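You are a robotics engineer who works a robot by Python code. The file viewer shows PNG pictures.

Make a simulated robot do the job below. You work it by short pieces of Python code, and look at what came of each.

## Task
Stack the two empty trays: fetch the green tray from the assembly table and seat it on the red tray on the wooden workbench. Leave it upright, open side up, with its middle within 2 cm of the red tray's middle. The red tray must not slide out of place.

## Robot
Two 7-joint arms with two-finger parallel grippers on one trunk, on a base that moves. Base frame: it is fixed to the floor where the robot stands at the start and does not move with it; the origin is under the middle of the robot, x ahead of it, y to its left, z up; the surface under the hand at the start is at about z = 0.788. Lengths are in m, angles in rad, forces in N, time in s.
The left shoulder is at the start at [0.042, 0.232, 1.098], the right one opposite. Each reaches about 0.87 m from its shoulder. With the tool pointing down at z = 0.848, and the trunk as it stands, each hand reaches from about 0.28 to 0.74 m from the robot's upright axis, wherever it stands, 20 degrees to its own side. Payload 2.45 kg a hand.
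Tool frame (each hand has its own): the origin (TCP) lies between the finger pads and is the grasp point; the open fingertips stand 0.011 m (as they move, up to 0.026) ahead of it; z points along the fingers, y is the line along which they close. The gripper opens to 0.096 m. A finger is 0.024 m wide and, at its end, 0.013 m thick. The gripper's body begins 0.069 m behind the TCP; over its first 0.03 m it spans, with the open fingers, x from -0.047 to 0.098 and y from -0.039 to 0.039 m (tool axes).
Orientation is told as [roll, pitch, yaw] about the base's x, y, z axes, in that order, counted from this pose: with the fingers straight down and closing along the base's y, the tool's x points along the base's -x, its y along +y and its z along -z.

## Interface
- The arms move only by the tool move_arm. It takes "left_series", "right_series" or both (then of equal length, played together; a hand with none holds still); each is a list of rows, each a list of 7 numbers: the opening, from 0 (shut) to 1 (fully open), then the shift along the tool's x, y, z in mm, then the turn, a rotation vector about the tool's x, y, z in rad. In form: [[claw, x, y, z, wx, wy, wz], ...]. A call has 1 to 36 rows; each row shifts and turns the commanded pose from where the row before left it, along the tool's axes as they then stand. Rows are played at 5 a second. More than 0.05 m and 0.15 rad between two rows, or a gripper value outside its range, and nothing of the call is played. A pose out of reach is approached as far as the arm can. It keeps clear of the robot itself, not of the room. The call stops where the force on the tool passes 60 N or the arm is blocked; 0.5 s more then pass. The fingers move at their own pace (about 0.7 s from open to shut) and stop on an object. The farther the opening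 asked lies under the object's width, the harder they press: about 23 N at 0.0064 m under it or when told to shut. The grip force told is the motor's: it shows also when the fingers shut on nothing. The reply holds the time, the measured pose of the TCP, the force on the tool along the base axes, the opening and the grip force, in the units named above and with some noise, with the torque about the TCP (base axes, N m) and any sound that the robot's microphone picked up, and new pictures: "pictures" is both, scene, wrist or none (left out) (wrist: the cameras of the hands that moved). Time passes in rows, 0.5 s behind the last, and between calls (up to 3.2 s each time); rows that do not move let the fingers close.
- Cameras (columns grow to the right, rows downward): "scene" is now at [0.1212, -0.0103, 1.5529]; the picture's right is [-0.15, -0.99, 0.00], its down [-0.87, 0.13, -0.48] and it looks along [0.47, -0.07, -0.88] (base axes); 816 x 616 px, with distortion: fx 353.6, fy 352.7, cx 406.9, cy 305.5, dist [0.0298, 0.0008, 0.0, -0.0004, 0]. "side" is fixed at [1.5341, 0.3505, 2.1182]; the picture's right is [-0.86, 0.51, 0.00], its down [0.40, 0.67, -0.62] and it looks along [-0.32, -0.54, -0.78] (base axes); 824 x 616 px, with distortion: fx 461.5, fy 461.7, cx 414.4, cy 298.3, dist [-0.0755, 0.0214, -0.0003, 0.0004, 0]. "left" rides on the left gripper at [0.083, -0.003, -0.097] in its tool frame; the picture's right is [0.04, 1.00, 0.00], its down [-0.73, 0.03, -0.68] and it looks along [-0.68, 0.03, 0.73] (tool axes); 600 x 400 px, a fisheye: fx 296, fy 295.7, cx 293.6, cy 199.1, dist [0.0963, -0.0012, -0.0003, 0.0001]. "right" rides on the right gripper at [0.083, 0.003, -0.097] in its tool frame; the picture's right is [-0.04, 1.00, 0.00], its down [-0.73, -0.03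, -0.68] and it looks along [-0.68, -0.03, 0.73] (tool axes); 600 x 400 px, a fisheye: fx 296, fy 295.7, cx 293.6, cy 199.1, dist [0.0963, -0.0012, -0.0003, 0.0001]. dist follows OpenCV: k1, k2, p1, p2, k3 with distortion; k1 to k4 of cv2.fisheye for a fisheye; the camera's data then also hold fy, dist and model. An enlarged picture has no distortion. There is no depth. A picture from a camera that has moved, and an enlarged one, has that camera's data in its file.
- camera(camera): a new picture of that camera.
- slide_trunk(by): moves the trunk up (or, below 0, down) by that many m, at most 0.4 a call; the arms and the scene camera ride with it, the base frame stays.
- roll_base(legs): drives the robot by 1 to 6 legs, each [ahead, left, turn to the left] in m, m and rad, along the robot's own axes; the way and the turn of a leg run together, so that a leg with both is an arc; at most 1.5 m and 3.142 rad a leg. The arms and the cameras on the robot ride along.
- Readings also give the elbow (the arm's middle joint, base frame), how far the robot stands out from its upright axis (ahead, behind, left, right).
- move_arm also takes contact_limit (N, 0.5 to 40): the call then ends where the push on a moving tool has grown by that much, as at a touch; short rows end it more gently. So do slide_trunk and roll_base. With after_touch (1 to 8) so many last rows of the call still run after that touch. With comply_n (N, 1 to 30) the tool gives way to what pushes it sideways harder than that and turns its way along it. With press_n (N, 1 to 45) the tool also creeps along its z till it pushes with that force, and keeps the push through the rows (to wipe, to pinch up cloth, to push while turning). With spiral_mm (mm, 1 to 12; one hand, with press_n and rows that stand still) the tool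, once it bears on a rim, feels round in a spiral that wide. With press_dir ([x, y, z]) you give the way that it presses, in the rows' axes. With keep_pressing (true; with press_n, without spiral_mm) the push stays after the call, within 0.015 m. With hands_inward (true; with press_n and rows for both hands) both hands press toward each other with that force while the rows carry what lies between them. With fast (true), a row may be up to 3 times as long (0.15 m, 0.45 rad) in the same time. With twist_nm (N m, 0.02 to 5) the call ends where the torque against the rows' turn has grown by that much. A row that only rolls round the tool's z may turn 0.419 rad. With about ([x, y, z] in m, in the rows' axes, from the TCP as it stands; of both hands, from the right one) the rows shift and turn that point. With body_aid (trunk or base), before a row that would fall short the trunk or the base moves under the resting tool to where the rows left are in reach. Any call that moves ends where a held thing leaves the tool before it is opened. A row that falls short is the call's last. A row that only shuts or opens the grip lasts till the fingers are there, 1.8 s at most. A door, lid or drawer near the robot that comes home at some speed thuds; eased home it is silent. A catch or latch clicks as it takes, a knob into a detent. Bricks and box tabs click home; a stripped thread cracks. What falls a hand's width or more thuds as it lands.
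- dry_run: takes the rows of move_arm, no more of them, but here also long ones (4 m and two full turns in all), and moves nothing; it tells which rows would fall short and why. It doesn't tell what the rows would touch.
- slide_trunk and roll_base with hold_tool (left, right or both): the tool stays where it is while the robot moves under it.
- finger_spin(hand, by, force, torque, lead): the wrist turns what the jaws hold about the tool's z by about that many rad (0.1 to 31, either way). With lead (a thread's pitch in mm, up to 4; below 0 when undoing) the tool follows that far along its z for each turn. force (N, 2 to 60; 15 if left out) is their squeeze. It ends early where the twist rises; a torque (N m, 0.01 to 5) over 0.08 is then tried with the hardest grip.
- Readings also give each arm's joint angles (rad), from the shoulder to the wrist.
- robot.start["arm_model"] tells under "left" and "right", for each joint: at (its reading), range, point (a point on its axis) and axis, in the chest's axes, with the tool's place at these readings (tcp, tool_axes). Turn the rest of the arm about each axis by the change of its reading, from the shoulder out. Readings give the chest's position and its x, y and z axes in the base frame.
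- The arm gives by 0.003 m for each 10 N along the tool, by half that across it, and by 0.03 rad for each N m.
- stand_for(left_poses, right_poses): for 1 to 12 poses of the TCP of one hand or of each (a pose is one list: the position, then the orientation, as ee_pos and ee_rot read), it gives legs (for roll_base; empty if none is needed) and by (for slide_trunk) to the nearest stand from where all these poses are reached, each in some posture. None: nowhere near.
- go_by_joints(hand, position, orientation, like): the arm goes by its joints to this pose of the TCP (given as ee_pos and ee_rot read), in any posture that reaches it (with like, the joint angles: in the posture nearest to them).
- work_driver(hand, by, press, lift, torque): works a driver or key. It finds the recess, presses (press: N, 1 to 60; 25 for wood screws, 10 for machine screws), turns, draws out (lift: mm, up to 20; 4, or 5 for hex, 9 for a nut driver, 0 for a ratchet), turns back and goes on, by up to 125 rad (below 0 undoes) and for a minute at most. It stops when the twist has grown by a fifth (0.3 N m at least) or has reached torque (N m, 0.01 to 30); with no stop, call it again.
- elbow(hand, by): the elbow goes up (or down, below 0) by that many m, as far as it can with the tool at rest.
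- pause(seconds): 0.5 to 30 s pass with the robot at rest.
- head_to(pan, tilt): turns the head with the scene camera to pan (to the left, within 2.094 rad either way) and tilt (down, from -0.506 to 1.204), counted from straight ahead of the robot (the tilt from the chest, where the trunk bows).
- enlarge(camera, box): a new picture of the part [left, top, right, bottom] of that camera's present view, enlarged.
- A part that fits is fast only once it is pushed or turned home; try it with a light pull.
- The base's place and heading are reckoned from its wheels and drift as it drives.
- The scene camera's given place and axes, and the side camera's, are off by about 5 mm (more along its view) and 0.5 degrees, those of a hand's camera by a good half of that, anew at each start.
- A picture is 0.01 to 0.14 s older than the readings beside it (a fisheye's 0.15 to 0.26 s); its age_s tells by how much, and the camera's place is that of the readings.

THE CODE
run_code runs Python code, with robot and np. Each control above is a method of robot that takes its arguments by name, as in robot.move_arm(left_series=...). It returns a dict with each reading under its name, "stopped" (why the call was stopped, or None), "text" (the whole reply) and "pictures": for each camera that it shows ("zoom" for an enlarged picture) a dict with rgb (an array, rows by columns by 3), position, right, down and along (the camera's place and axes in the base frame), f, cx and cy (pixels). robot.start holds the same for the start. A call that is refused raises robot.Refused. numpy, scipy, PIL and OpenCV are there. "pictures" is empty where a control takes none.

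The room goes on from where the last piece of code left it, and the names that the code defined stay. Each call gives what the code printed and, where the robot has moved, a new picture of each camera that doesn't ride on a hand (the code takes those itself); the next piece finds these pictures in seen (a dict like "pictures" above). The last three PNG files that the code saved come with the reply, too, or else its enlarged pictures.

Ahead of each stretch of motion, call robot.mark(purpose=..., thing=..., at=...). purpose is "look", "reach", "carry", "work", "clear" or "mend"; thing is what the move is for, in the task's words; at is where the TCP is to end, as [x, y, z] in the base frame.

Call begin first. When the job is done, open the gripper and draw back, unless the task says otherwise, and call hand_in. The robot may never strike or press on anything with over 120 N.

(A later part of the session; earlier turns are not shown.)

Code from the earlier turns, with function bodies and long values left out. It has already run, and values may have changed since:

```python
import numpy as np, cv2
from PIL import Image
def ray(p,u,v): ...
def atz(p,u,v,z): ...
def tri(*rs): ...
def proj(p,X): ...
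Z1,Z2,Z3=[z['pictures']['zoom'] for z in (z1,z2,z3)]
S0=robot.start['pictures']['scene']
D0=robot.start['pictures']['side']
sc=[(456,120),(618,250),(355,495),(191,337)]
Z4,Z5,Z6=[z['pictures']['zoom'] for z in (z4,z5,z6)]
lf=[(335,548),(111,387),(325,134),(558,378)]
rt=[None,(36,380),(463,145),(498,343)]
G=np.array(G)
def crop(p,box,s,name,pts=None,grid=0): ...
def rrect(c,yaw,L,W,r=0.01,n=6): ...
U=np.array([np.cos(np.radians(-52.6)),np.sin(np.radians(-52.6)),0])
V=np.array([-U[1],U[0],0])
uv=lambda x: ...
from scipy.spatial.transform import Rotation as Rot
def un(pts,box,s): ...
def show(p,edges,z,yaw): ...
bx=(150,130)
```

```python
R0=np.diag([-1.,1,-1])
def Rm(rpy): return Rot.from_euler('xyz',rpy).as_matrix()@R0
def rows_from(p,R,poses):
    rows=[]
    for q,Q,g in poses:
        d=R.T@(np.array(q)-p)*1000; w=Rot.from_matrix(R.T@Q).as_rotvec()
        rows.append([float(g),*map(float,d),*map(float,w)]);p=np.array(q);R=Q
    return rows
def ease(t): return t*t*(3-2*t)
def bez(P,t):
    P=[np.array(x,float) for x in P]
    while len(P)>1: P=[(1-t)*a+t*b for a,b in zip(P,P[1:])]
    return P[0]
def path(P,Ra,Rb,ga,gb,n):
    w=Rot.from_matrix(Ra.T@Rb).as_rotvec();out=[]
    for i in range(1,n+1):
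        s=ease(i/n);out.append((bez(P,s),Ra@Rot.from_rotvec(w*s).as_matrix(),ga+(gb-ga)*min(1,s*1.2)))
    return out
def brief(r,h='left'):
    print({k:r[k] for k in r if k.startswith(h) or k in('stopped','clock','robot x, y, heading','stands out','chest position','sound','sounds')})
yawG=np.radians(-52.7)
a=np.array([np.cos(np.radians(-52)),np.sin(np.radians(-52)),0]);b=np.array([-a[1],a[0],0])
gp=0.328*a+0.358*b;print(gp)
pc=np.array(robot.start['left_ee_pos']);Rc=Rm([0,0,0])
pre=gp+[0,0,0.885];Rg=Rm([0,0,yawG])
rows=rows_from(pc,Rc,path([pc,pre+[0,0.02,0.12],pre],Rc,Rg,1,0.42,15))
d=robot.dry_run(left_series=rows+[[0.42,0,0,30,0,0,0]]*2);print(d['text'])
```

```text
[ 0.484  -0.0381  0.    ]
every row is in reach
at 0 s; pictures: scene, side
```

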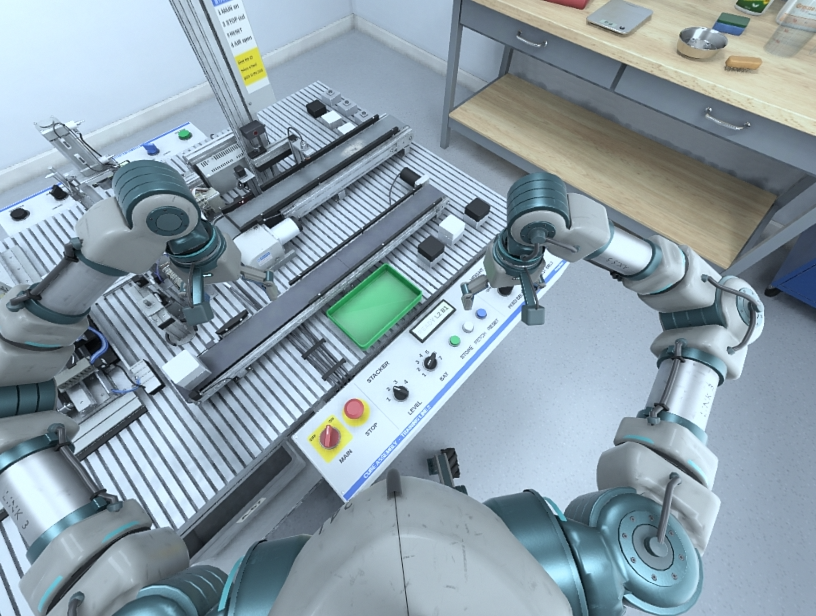

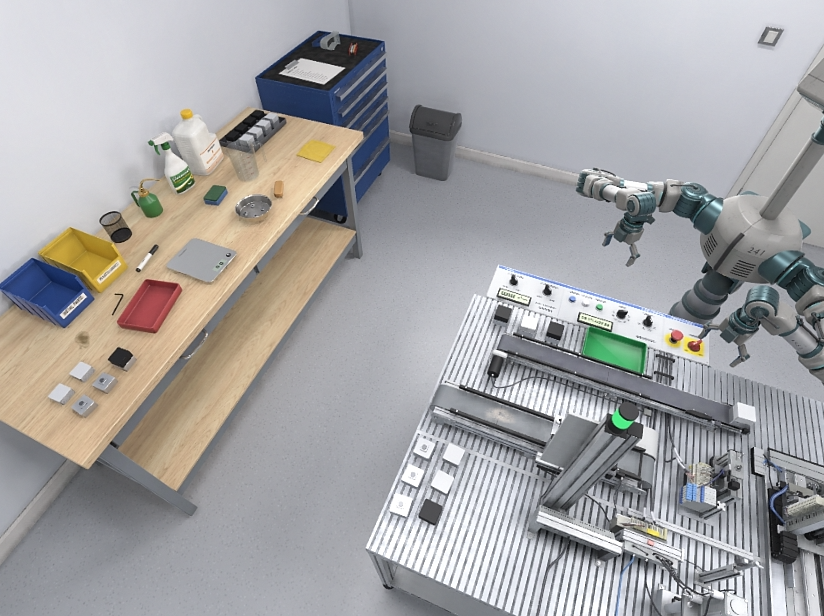

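```python
robot.mark(purpose='reach',thing='green tray',at=[float(gp[0]),float(gp[1]),0.825])
r=robot.move_arm(left_series=rows);brief(r);pc,Rc=pre.copy(),Rg
rA=r
LA=robot.camera(camera='left')['pictures']['left']
crop(LA,(0,0,600,400),2,'a.png',[(proj(LA,rrect((0.5343,0.002,0.823),yawG,.2,.132,n=12)),(255,0,0))])
crop(LA,(0,0,600,400),2.5,'b.png')
ZA=robot.enlarge(camera='left',box=[170,20,470,300])['pictures']['zoom']
crop(ZA,(0,0,600,600),2,'c.png')
```

```text
{'stopped': None, 'clock': 4.1, 'left_ee_pos': [0.4832, -0.0365, 0.886], 'left_ee_rot': [0.001, 0.005, -0.916], 'left_wrist_force': [-0.8, 0.3, 0.6], 'left_ft_torque': [0.01, 0.0, 0.0], 'left_grip_width': 0.0413, 'left_finger_force': 0.0, 'left_joint angles': [1.667, 0.194, -1.562, 1.566, 1.557, -1.578, 0.456], 'left_elbow': [0.3867, 0.2667, 1.095], "left joints allow a turn about the tool's z of": [3.316, -2.443], 'robot x, y, heading': [-0.0009, -0.0011, -0.001], 'stands out': [0.527, 0.294, 0.324, 0.555], 'chest position': [0.0277, -0.0014, 1.0984]}
at 4 s; pictures: scene, side, a.png, b.png, c.png
```

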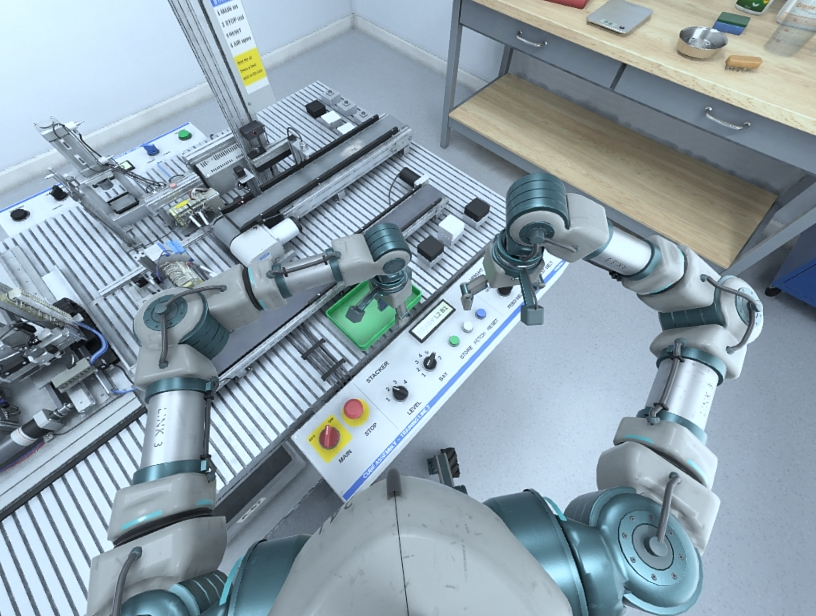

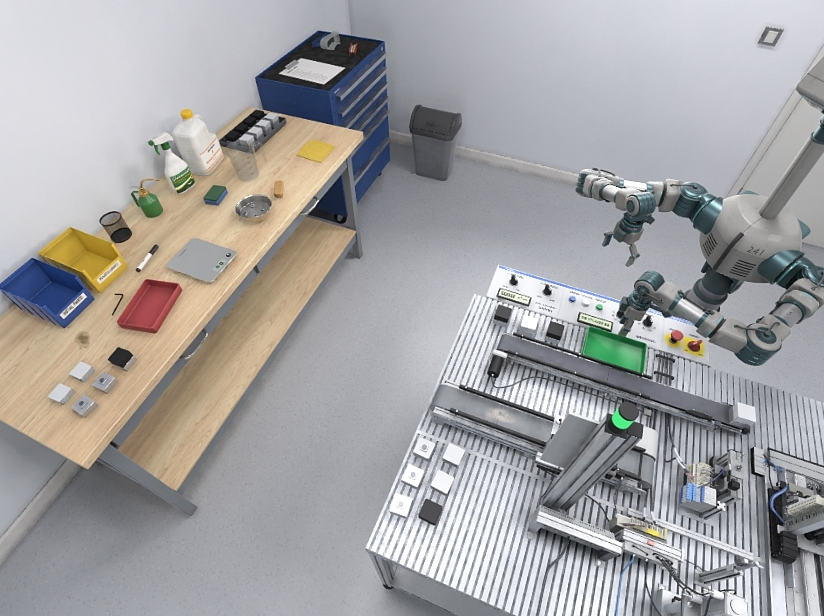

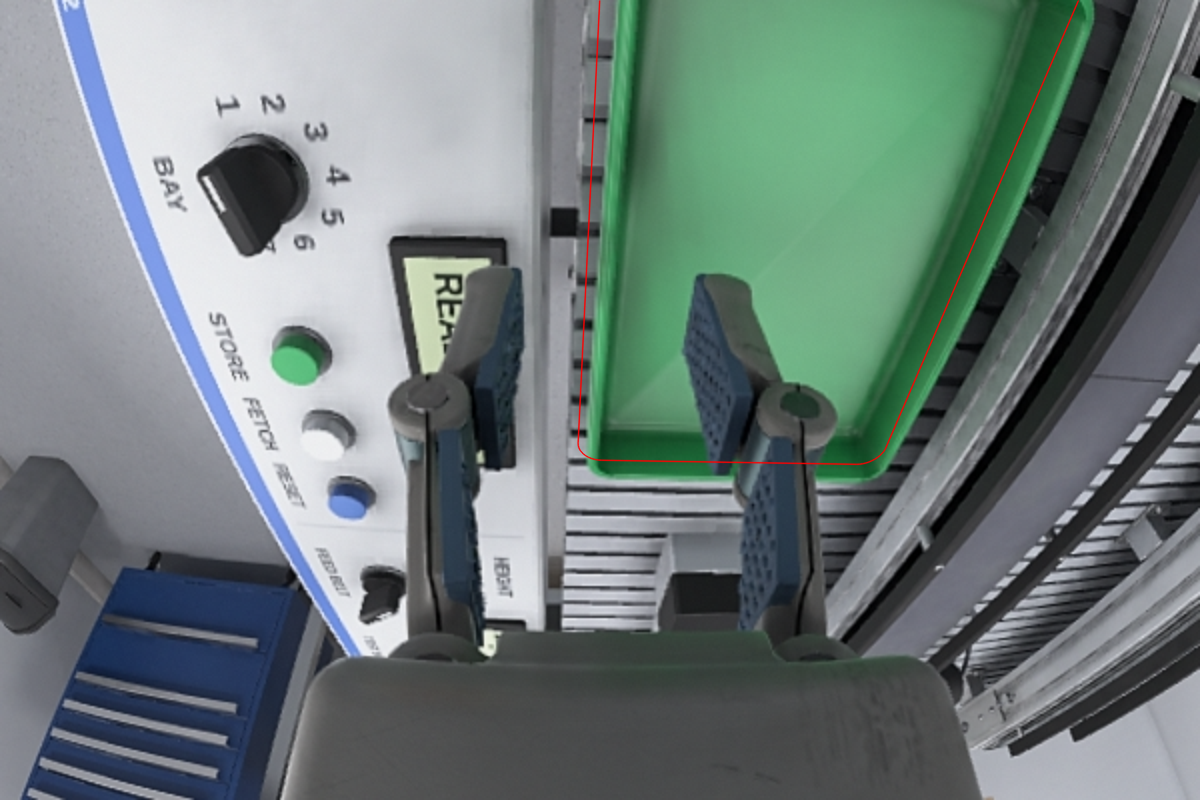

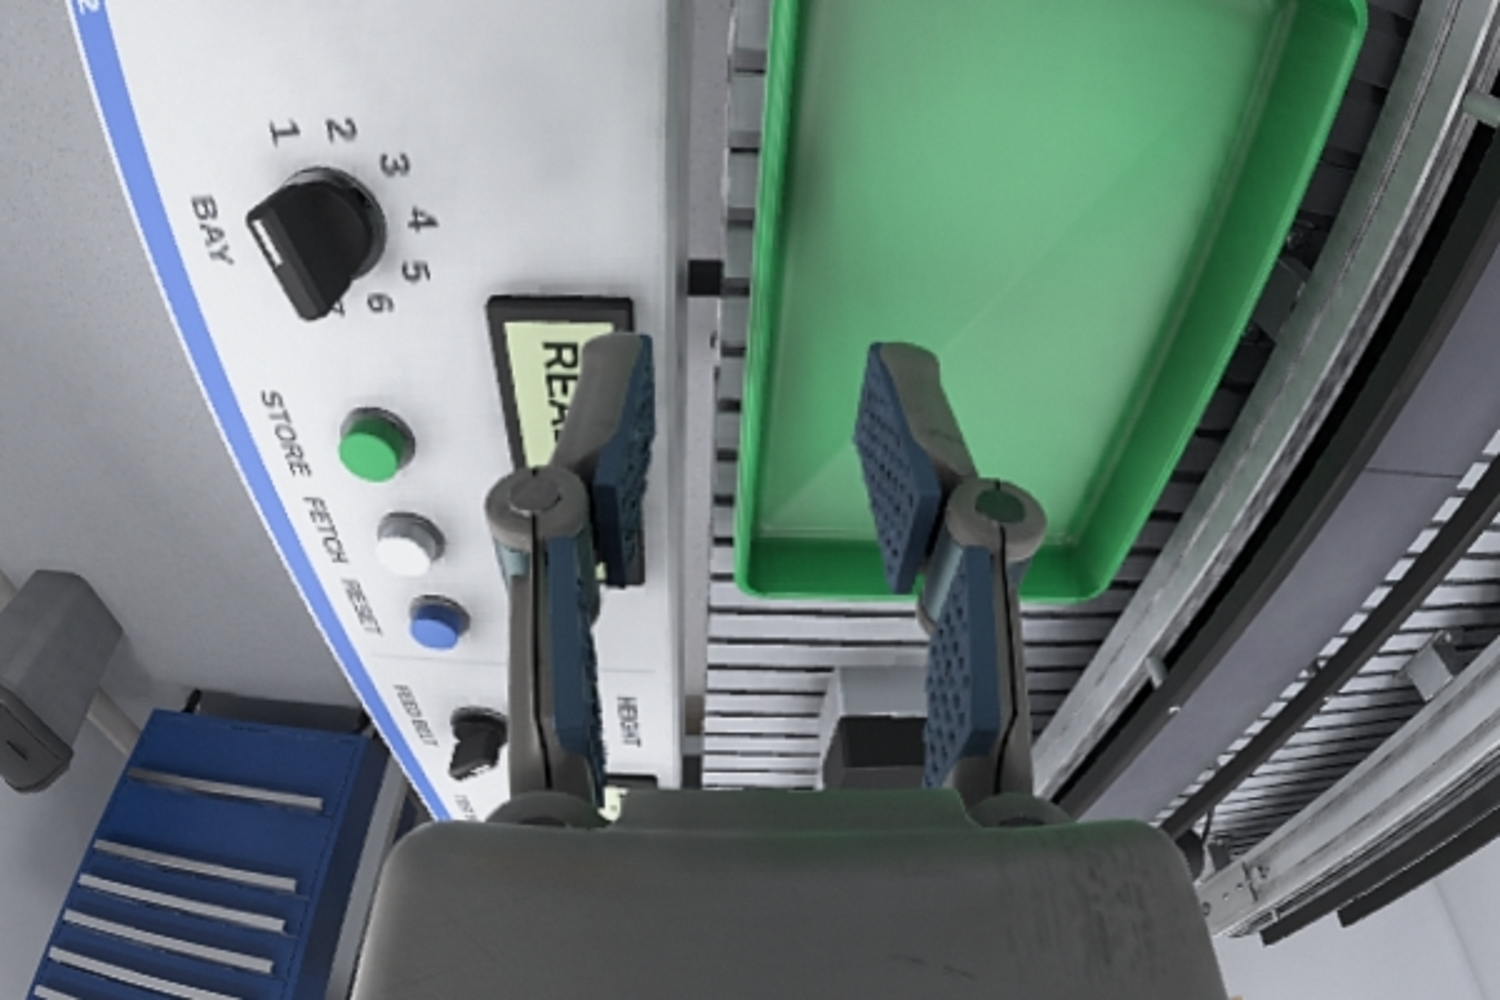

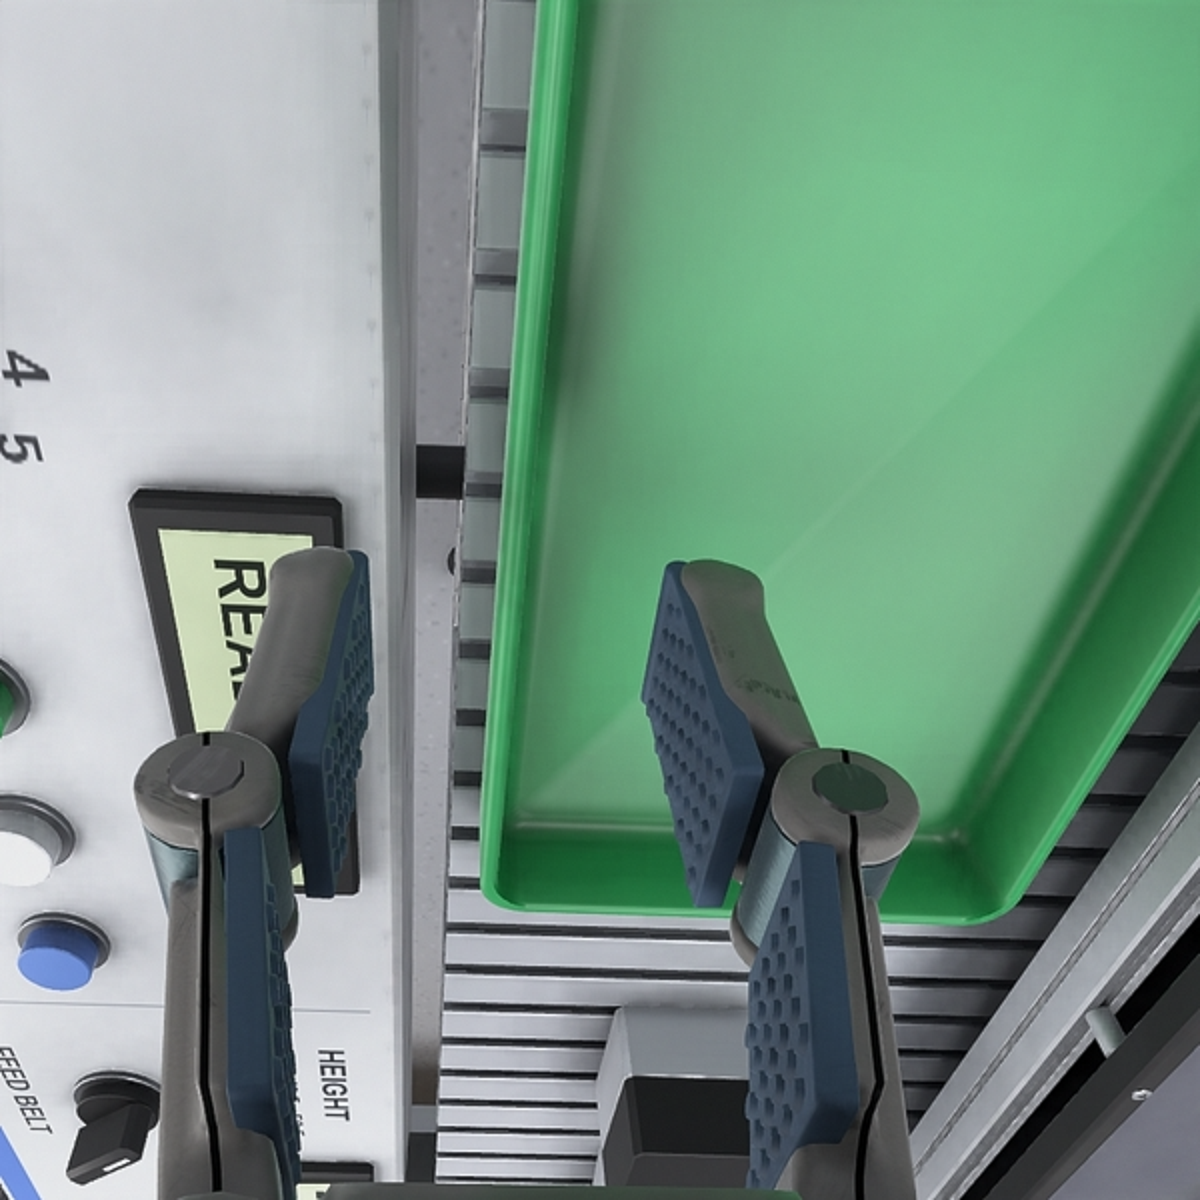

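```python
def totool(p,r):
    R=Rm(r['left_ee_rot']);t=np.array(r['left_ee_pos']);q=dict(p)
    q['position']=R.T@(p['position']-t)
    for k in('right','down','along'):q[k]=R.T@p[k]
    return q
T=totool(ZA,rA);print({k:v for k,v in T.items() if k!='rgb'})
def atx(p,u,v,x):
    o,d=ray(p,u,v); return o+d*(x-o[0])/d[0]
for q in un([(366,553),(667,564),(206,772),(850,785),(331,742),(722,758)],(0,0),2): print(q,atx(T,*q,0.012))
# triangulate with the first left picture
print('display',tri(ray(ZA,*un([(340,514)],(0,0),2)[0]),ray(Z4,166,208)))
print('corner B',tri(ray(ZA,*un([(479,911)],(0,0),2)[0]),ray(Z4,111,387)))
print('corner A',tri(ray(ZA,*un([(1003,926)],(0,0),2)[0]),ray(Z4,335,548)))
print('screw',tri(ray(ZA,*un([(1142,1095)],(0,0),2)[0]),ray(Z1,441,40)))
for z in (0.818,0.823,0.828):
    print(z)
    show(ZA,{k:un(v,(0,0),2) for k,v in dict(near_out=[(537,2),(481,880)],near_in=[(575,2),(499,870)],short_out=[(520,912),(960,925)],far_out=[(1020,899),(1198,624)]).items()},z,yawG)
    show(LA,{k:un(v,(0,0),2.5) for k,v in dict(far_out=[(1110,585),(1360,45)]).items()},z,yawG)
a=np.array([np.cos(yawG),np.sin(yawG),0]);b=np.array([-a[1],a[0],0]);print('tcp',np.array(rA['left_ee_pos'])@a,np.array(rA['left_ee_pos'])@b, pc@a,pc@b)
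```

```text
{'position': array([ 0.0822, -0.0053, -0.0976]), 'right': array([ 0.0395,  0.9992, -0.0003]), 'down': array([-0.7315,  0.0287, -0.6811]), 'along': array([-0.6807,  0.0271,  0.7321]), 'f': 498.7, 'cx': 239.3, 'cy': 387.1, 'age_s': 0.187}
(182.75, 276.25) [ 0.012  -0.0177  0.021 ]
(333.25, 281.75) [0.012  0.023  0.0209]
(102.75, 385.75) [ 0.012  -0.0304 -0.0229]
(424.75, 392.25) [ 0.012   0.0363 -0.0221]
(165.25, 370.75) [ 0.012  -0.0182 -0.0177]
(360.75, 378.75) [ 0.012   0.0235 -0.0184]
display (array([ 0.4742, -0.0806,  0.7753]), [0.0017176730307008744, 0.001717673030700746])
corner B (array([ 0.5417, -0.1089,  0.8368]), [0.002151924424512042, 0.0021519244245120535])
corner A (array([ 0.6528, -0.0406,  0.8272]), [0.001483434298982341, 0.0014834342989822277])
screw (array([ 0.6629, -0.034 ,  0.8738]), [5.154132157571155e-05, 5.154132157575691e-05])
0.818
near_out [0.2541 0.4288] [0.3651 0.3655]
near_in [0.2538 0.4249] [0.3701 0.3698]
short_out [0.4409 0.4414] [0.3761 0.4922]
far_out [0.4304 0.3463] [0.5036 0.5045]
far_out [0.4306 0.2415] [0.5037 0.5043]
0.823
near_out [0.2536 0.4231] [0.3648 0.3652]
near_in [0.2534 0.4193] [0.3697 0.3694]
short_out [0.4348 0.4353] [0.3755 0.4881]
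far_out [0.4247 0.3431] [0.4992 0.5001]
far_out [0.4249 0.2415] [0.4993 0.4999]
0.828
near_out [0.2532 0.4174] [0.3646 0.3649]
near_in [0.253  0.4138] [0.3693 0.369 ]
short_out [0.4288 0.4293] [0.3749 0.484 ]
far_out [0.4189 0.3399] [0.4948 0.4956]
far_out [0.4191 0.2414] [0.4948 0.4954]
tcp 0.32184837705959524 0.36225420933938723 0.32360183494960976 0.36198045861240286
at 4 s; pictures: none, as the robot has not moved
```

```python
gq=0.331*a+0.3642*b+[0,0,0.825]
robot.mark(purpose='reach',thing='green tray',at=[float(x) for x in gq])
rows=rows_from(pc,Rc,path([pc,gq+[0,0,0.03],gq],Rc,Rg,0.42,0.25,7))
r=robot.move_arm(left_series=rows);brief(r);pc=gq.copy()
if r['stopped'] is None and np.linalg.norm(r['left_wrist_force'])<4:
    r=robot.move_arm(left_series=[[0,0,0,0,0,0,0]]*2);brief(r)
rB=r
LB=robot.camera(camera='left')['pictures']['left']
crop(LB,(0,0,600,400),2.5,'a.png')
ZB=robot.enlarge(camera='side',box=[560,300,680,400])['pictures']['zoom'];crop(ZB,(0,0,824,613),1.3,'b.png')
ZB2=robot.enlarge(camera='right',box=[360,70,550,230])['pictures']['zoom'];crop(ZB2,(0,0,600,600),1.6,'c.png')
```

```text
{'stopped': None, 'clock': 5.7, 'left_ee_pos': [0.4885, -0.0413, 0.8306], 'left_ee_rot': [0.006, 0.001, -0.915], 'left_wrist_force': [-0.7, 0.9, 8.4], 'left_ft_torque': [0.11, -0.08, -0.03], 'left_grip_width': 0.025, 'left_finger_force': 0.2, 'left_joint angles': [1.59, 0.169, -1.628, 1.511, 1.482, -1.492, 0.431], 'left_elbow': [0.3842, 0.2626, 1.0673], "left joints allow a turn about the tool's z of": [3.316, -2.618], 'robot x, y, heading': [-0.0008, -0.0011, -0.001], 'stands out': [0.533, 0.294, 0.32, 0.555], 'chest position': [0.0255, -0.0022, 1.0995]}
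at 6 s; pictures: scene, side, a.png, b.png, c.png
```

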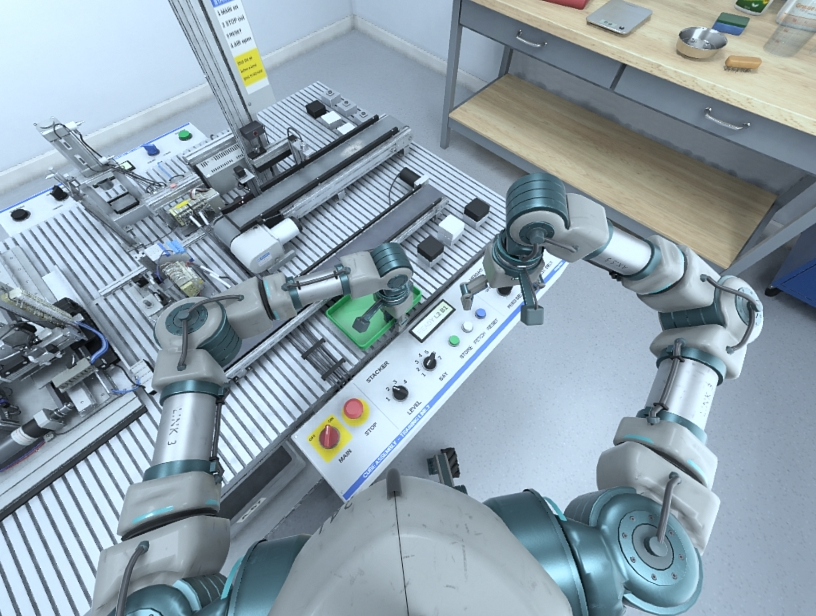

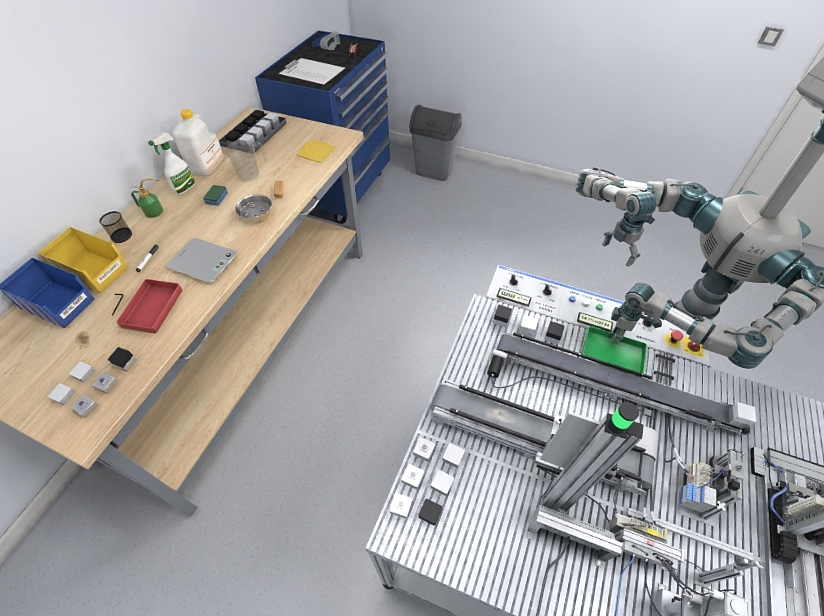

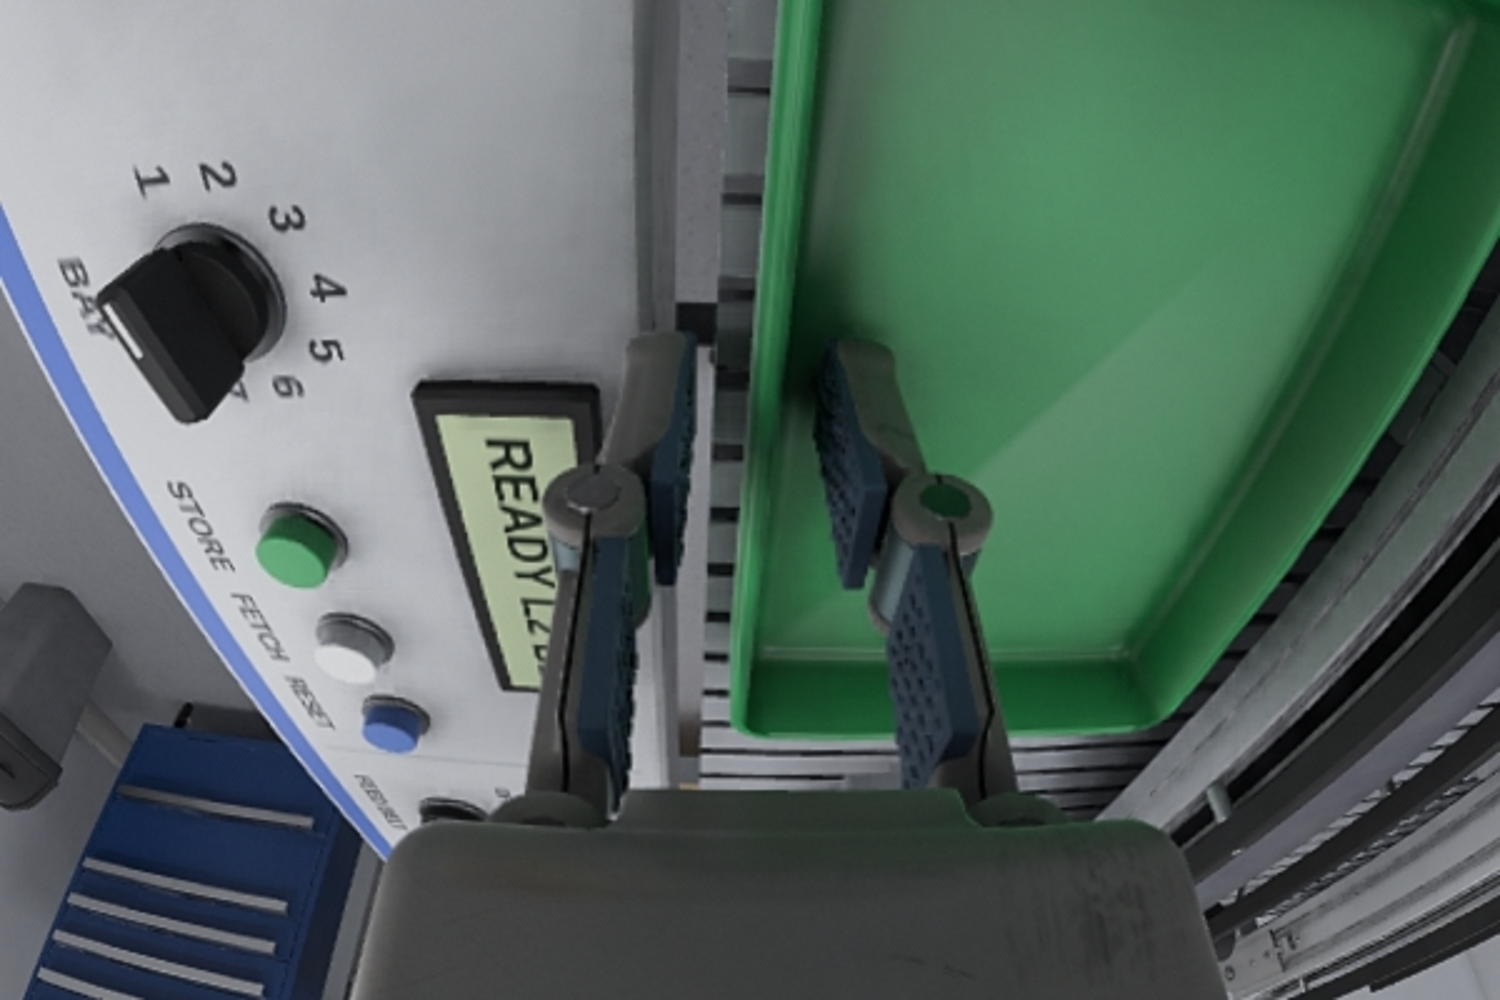

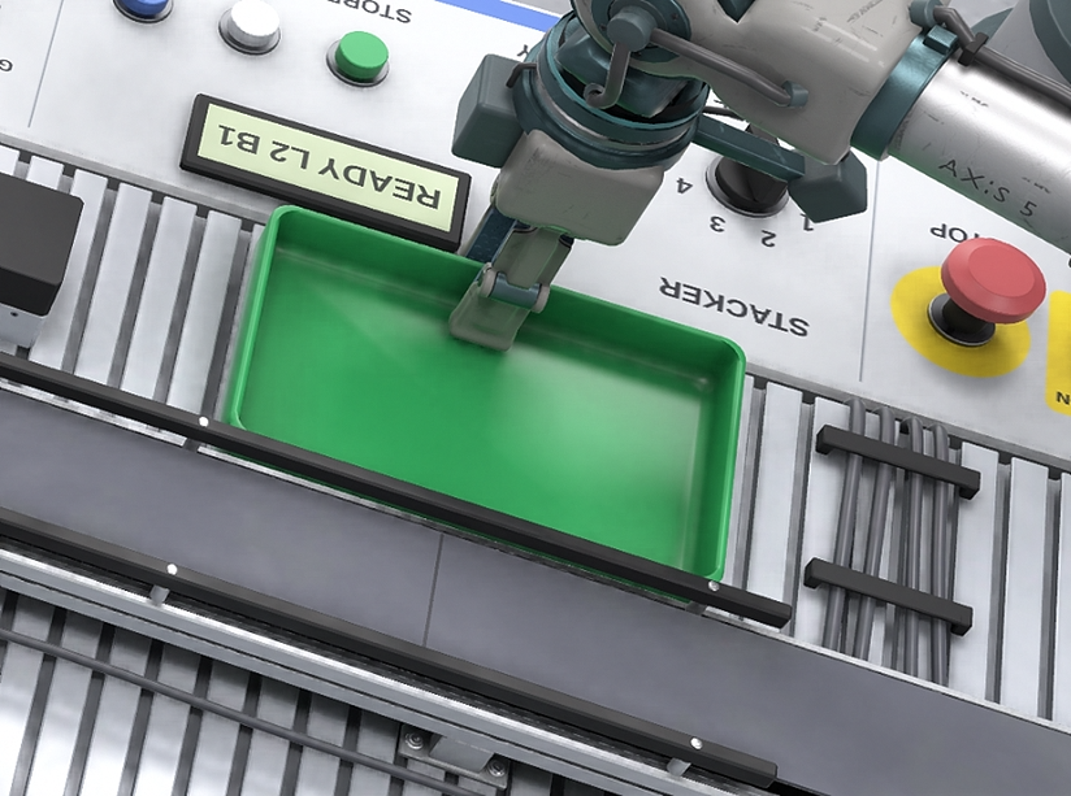

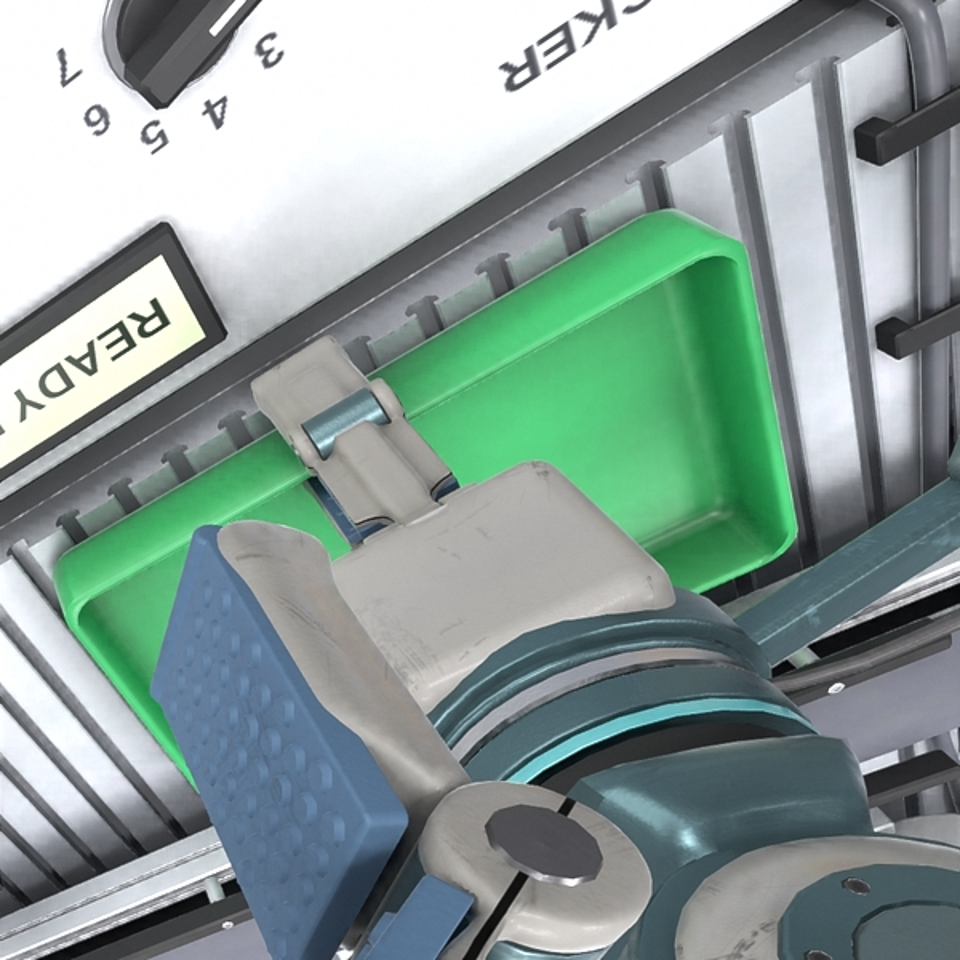

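```python
robot.mark(purpose='reach',thing='green tray',at=[float(gq[0]),float(gq[1]),0.835])
r=robot.move_arm(left_series=[[0.25,0,0.3,-6,0,0,0],[0.2,0,0.3,-4,0,0,0],[0,0,0,0,0,0,0],[0,0,0,0,0,0,0]]);brief(r);print(r['text'])
pc=pc+Rc@np.array([0,0.0006,-0.010])
rC=r
LC=robot.camera(camera='left')['pictures']['left']
crop(LC,(0,0,600,400),2.5,'a.png')
ZC=robot.enlarge(camera='side',box=[560,300,680,400])['pictures']['zoom'];crop(ZC,(0,0,824,613),1.3,'b.png')
ZC2=robot.enlarge(camera='right',box=[360,70,550,230])['pictures']['zoom'];crop(ZC2,(0,0,600,600),1.6,'c.png')
```

```text
{'stopped': None, 'clock': 7.1, 'left_ee_pos': [0.4893, -0.041, 0.8358], 'left_ee_rot': [-0.002, -0.002, -0.92], 'left_wrist_force': [0.2, -1.2, 0.0], 'left_mean force': [-0.34, -0.09, 0.0], 'left_ft_torque': [0.02, 0.0, -0.03], 'left_grip_width': 0.0041, 'left_finger_force': 20.5, 'left_joint angles': [1.597, 0.176, -1.618, 1.518, 1.491, -1.501, 0.429], 'left_elbow': [0.3837, 0.2644, 1.0721], "left joints allow a turn about the tool's z of": [3.316, -2.618], 'robot x, y, heading': [-0.0009, -0.0011, -0.001], 'stands out': [0.534, 0.294, 0.321, 0.555], 'chest position': [0.0275, -0.002, 1.0975]}
clock: 7.1
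left_ee_pos: [0.4893, -0.041, 0.8358]
left_ee_rot: [-0.002, -0.002, -0.92]
left_wrist_force: [0.2, -1.2, 0.0]
left_mean force: [-0.34, -0.09, 0.0]
left_ft_torque: [0.02, 0.0, -0.03]
left_grip_width: 0.0041
left_finger_force: 20.5
left_joint angles: [1.597, 0.176, -1.618, 1.518, 1.491, -1.501, 0.429]
left_elbow: [0.3837, 0.2644, 1.0721]
right_ee_pos: [0.3992, -0.2152, 1.0304]
right_ee_rot: [0.0, 0.001, 0.0]
right_wrist_force: [-0.1, 0.2, 0.5]
right_mean force: [-0.12, 0.11, 0.08]
right_ft_torque: [-0.01, -0.02, 0.02]
right_grip_width: 0.0959
right_finger_force: 0.1
right_joint angles: [1.616, 0.866, -1.033, 2.11, -1.342, 2.011, -1.859]
right_elbow: [0.2853, -0.4757, 1.0973]
left joints allow a turn about the tool's z of: [3.316, -2.618]
trunk travel left (down, up): [-0.267, 0.3]
robot x, y, heading: [-0.0009, -0.0011, -0.001]
stands out: [0.534, 0.294, 0.321, 0.555]
chest position: [0.0275, -0.002, 1.0975]
chest axes: [[0.9938, 0.0002, -0.1115], [0.0, 1.0, 0.0018], [0.1115, -0.0018, 0.9938]]
head pan, tilt: [-0.152, 1.068]
at 7 s; pictures: scene, side, a.png, b.png, c.png
```

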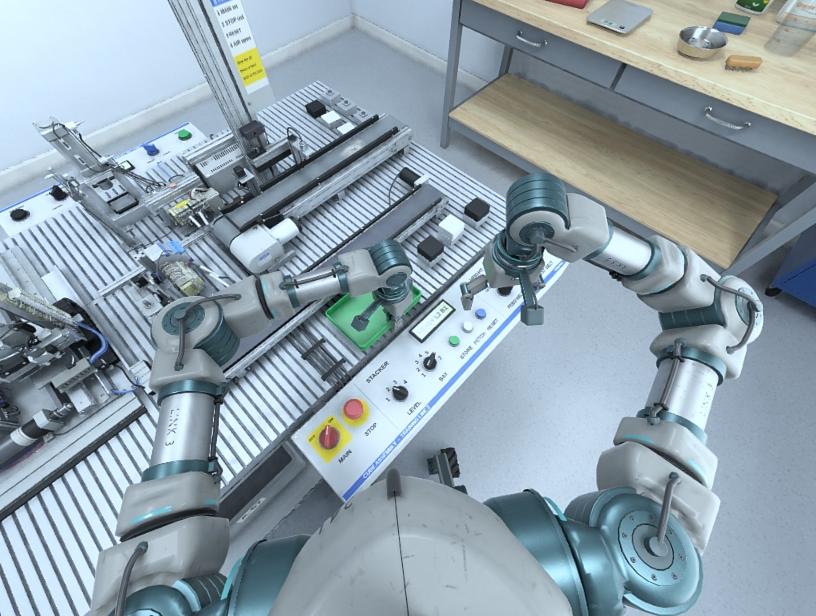

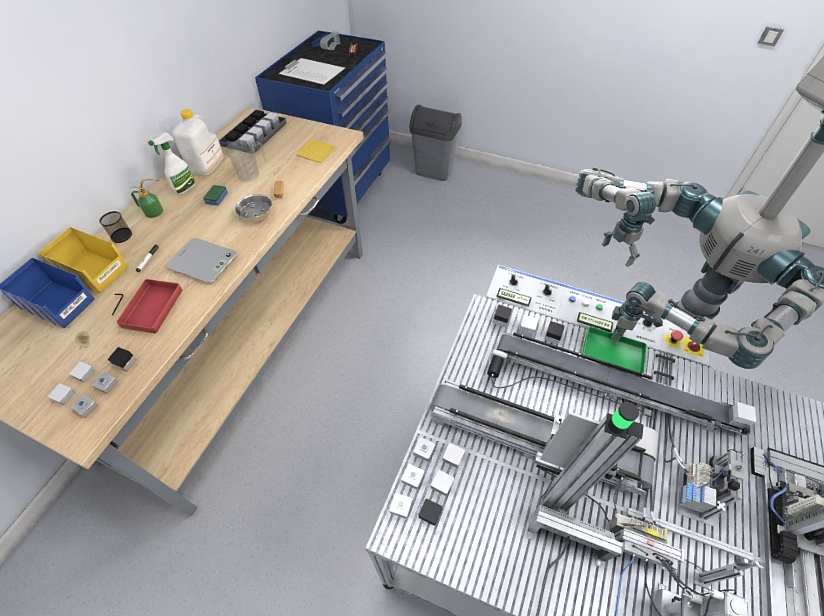

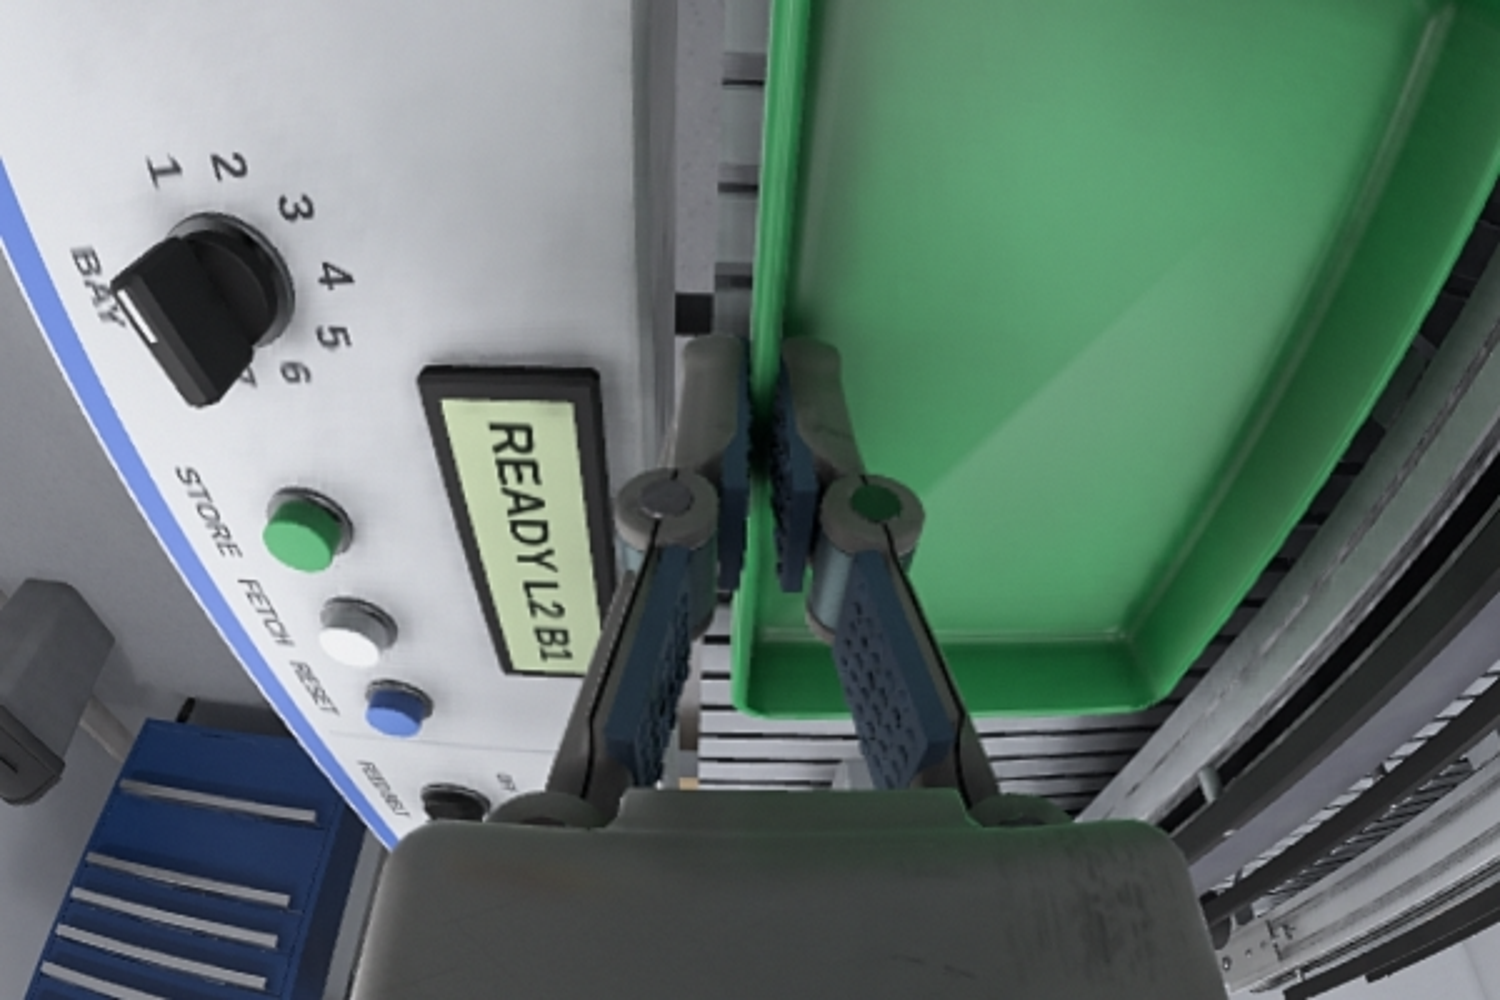

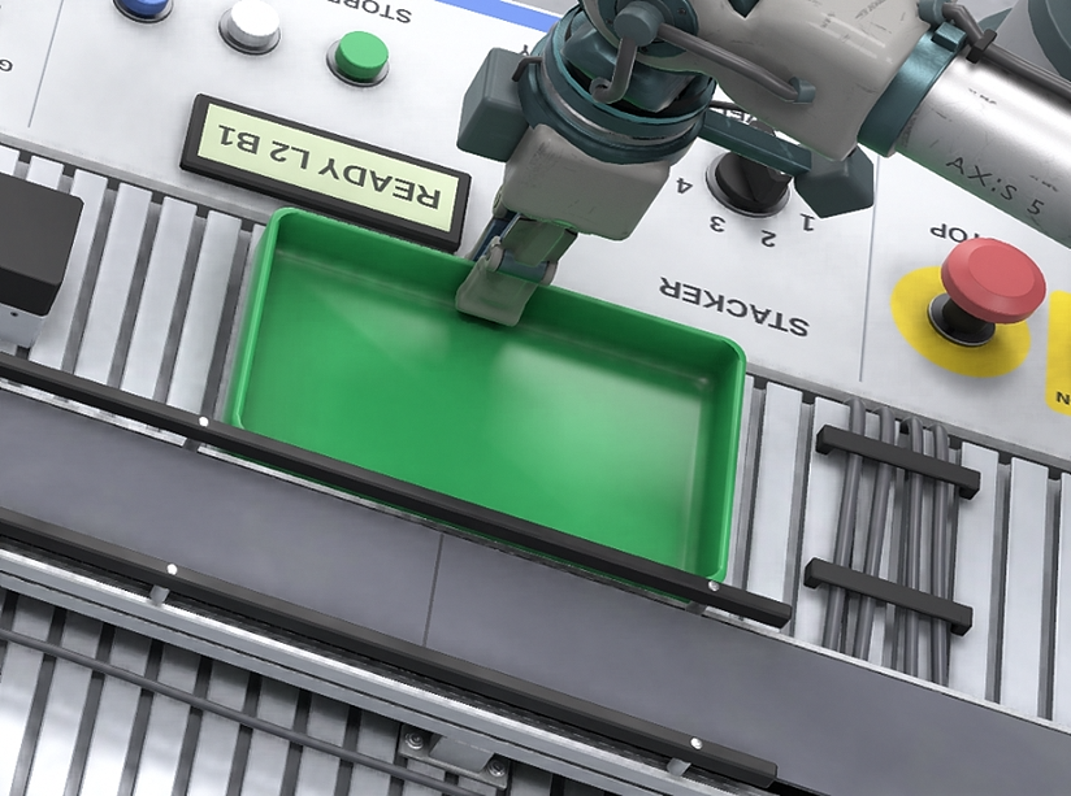

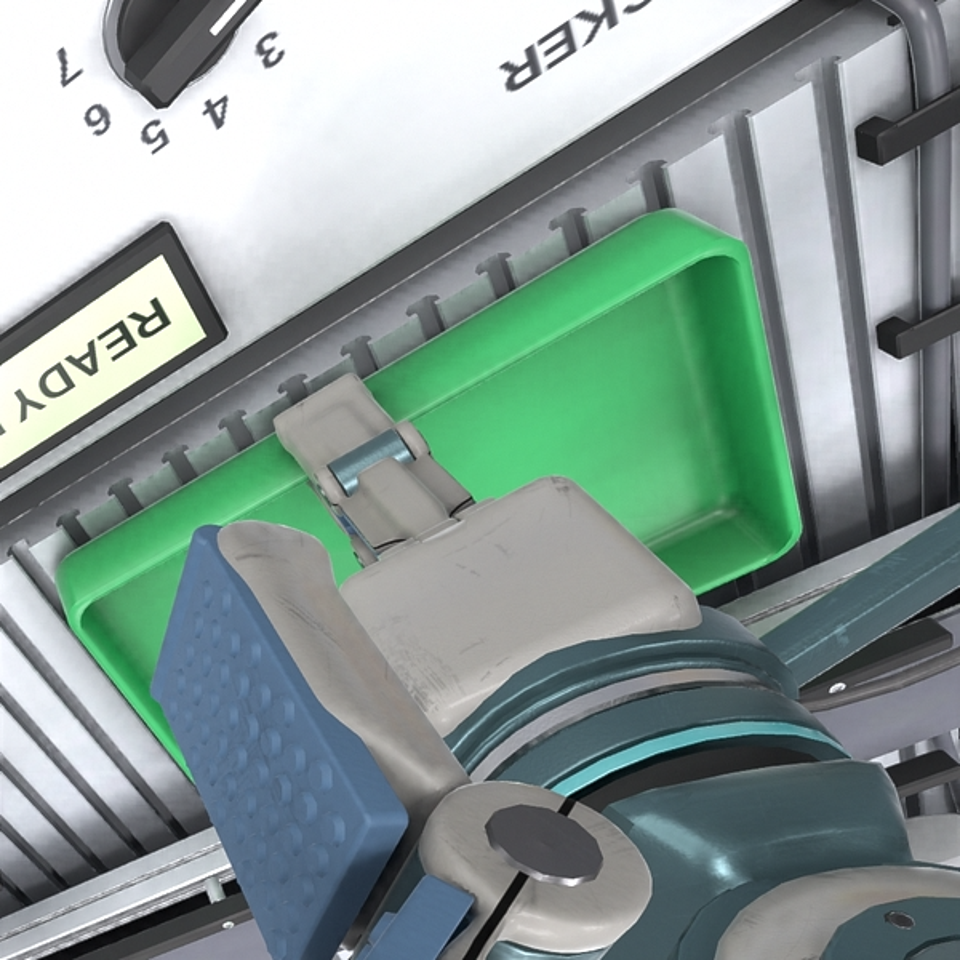

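```python
carry=np.array([0.45,0.13,1.03]);yawC=np.radians(-77);Rcar=Rm([0,0,yawC])
P=[pc,pc-0.008*b+[0,0,0.09],pc-0.03*b+[0,0,0.18],carry+[0,-0.08,0],carry]
n=16;poses=[]
for i in range(1,n+1):
    s=ease(i/n);k=ease(np.clip((s-0.3)/0.7,0,1))
    poses.append((bez(P,s),Rm([0,0,yawG+(yawC-yawG)*k]),0))
    q,Q,_=poses[-1];far=max((q+Q@np.array([x,0.135,0]))@b for x in(-.1,.1))
    assert far<0.502 or q[2]>0.96,(i,q,far)
rows=rows_from(pc,Rc,poses)
d=robot.dry_run(left_series=rows);print(d['text'])
if 'every row' in d['text']:
    robot.mark(purpose='carry',thing='green tray',at=[float(x) for x in carry])
    r=robot.move_arm(left_series=rows);brief(r);pc,Rc=carry.copy(),Rcar
    rD=r
    LD=robot.camera(camera='left')['pictures']['left']
    crop(LD,(0,0,600,400),2.5,'a.png')
    c=proj(D0,carry+Rc@np.array([0,.065,.02]))[0]
    ZD=robot.enlarge(camera='side',box=[int(c[0]-68),int(c[1]-51),int(c[0]+68),int(c[1]+51)])['pictures']['zoom'];crop(ZD,(0,0,824,613),1.5,'b.png')
    c=proj(S0,carry+Rc@np.array([0,.065,.02]))[0]
    ZD2=robot.enlarge(camera='scene',box=[int(c[0]-88),int(c[1]-66),int(c[0]+88),int(c[1]+66)])['pictures']['zoom'];crop(ZD2,(0,0,816,612),1.5,'c.png')
```

```text
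every row is in reach
{'stopped': None, 'clock': 11.4, 'left_ee_pos': [0.4488, 0.1309, 1.0308], 'left_ee_rot': [-0.001, 0.002, -1.344], 'left_wrist_force': [0.0, 0.2, -2.1], 'left_ft_torque': [-0.04, 0.08, 0.04], 'left_grip_width': 0.0041, 'left_finger_force': 21.5, 'left_joint angles': [1.901, 0.654, -1.424, 1.888, 1.827, -1.777, -0.07], 'left_elbow': [0.3242, 0.4183, 1.1684], "left joints allow a turn about the tool's z of": [2.967, -3.142], 'robot x, y, heading': [-0.0009, -0.0011, -0.001], 'stands out': [0.495, 0.294, 0.484, 0.554], 'chest position': [0.0279, 0.0003, 1.0991]}
at 11 s; pictures: scene, side, a.png, b.png, c.png
```

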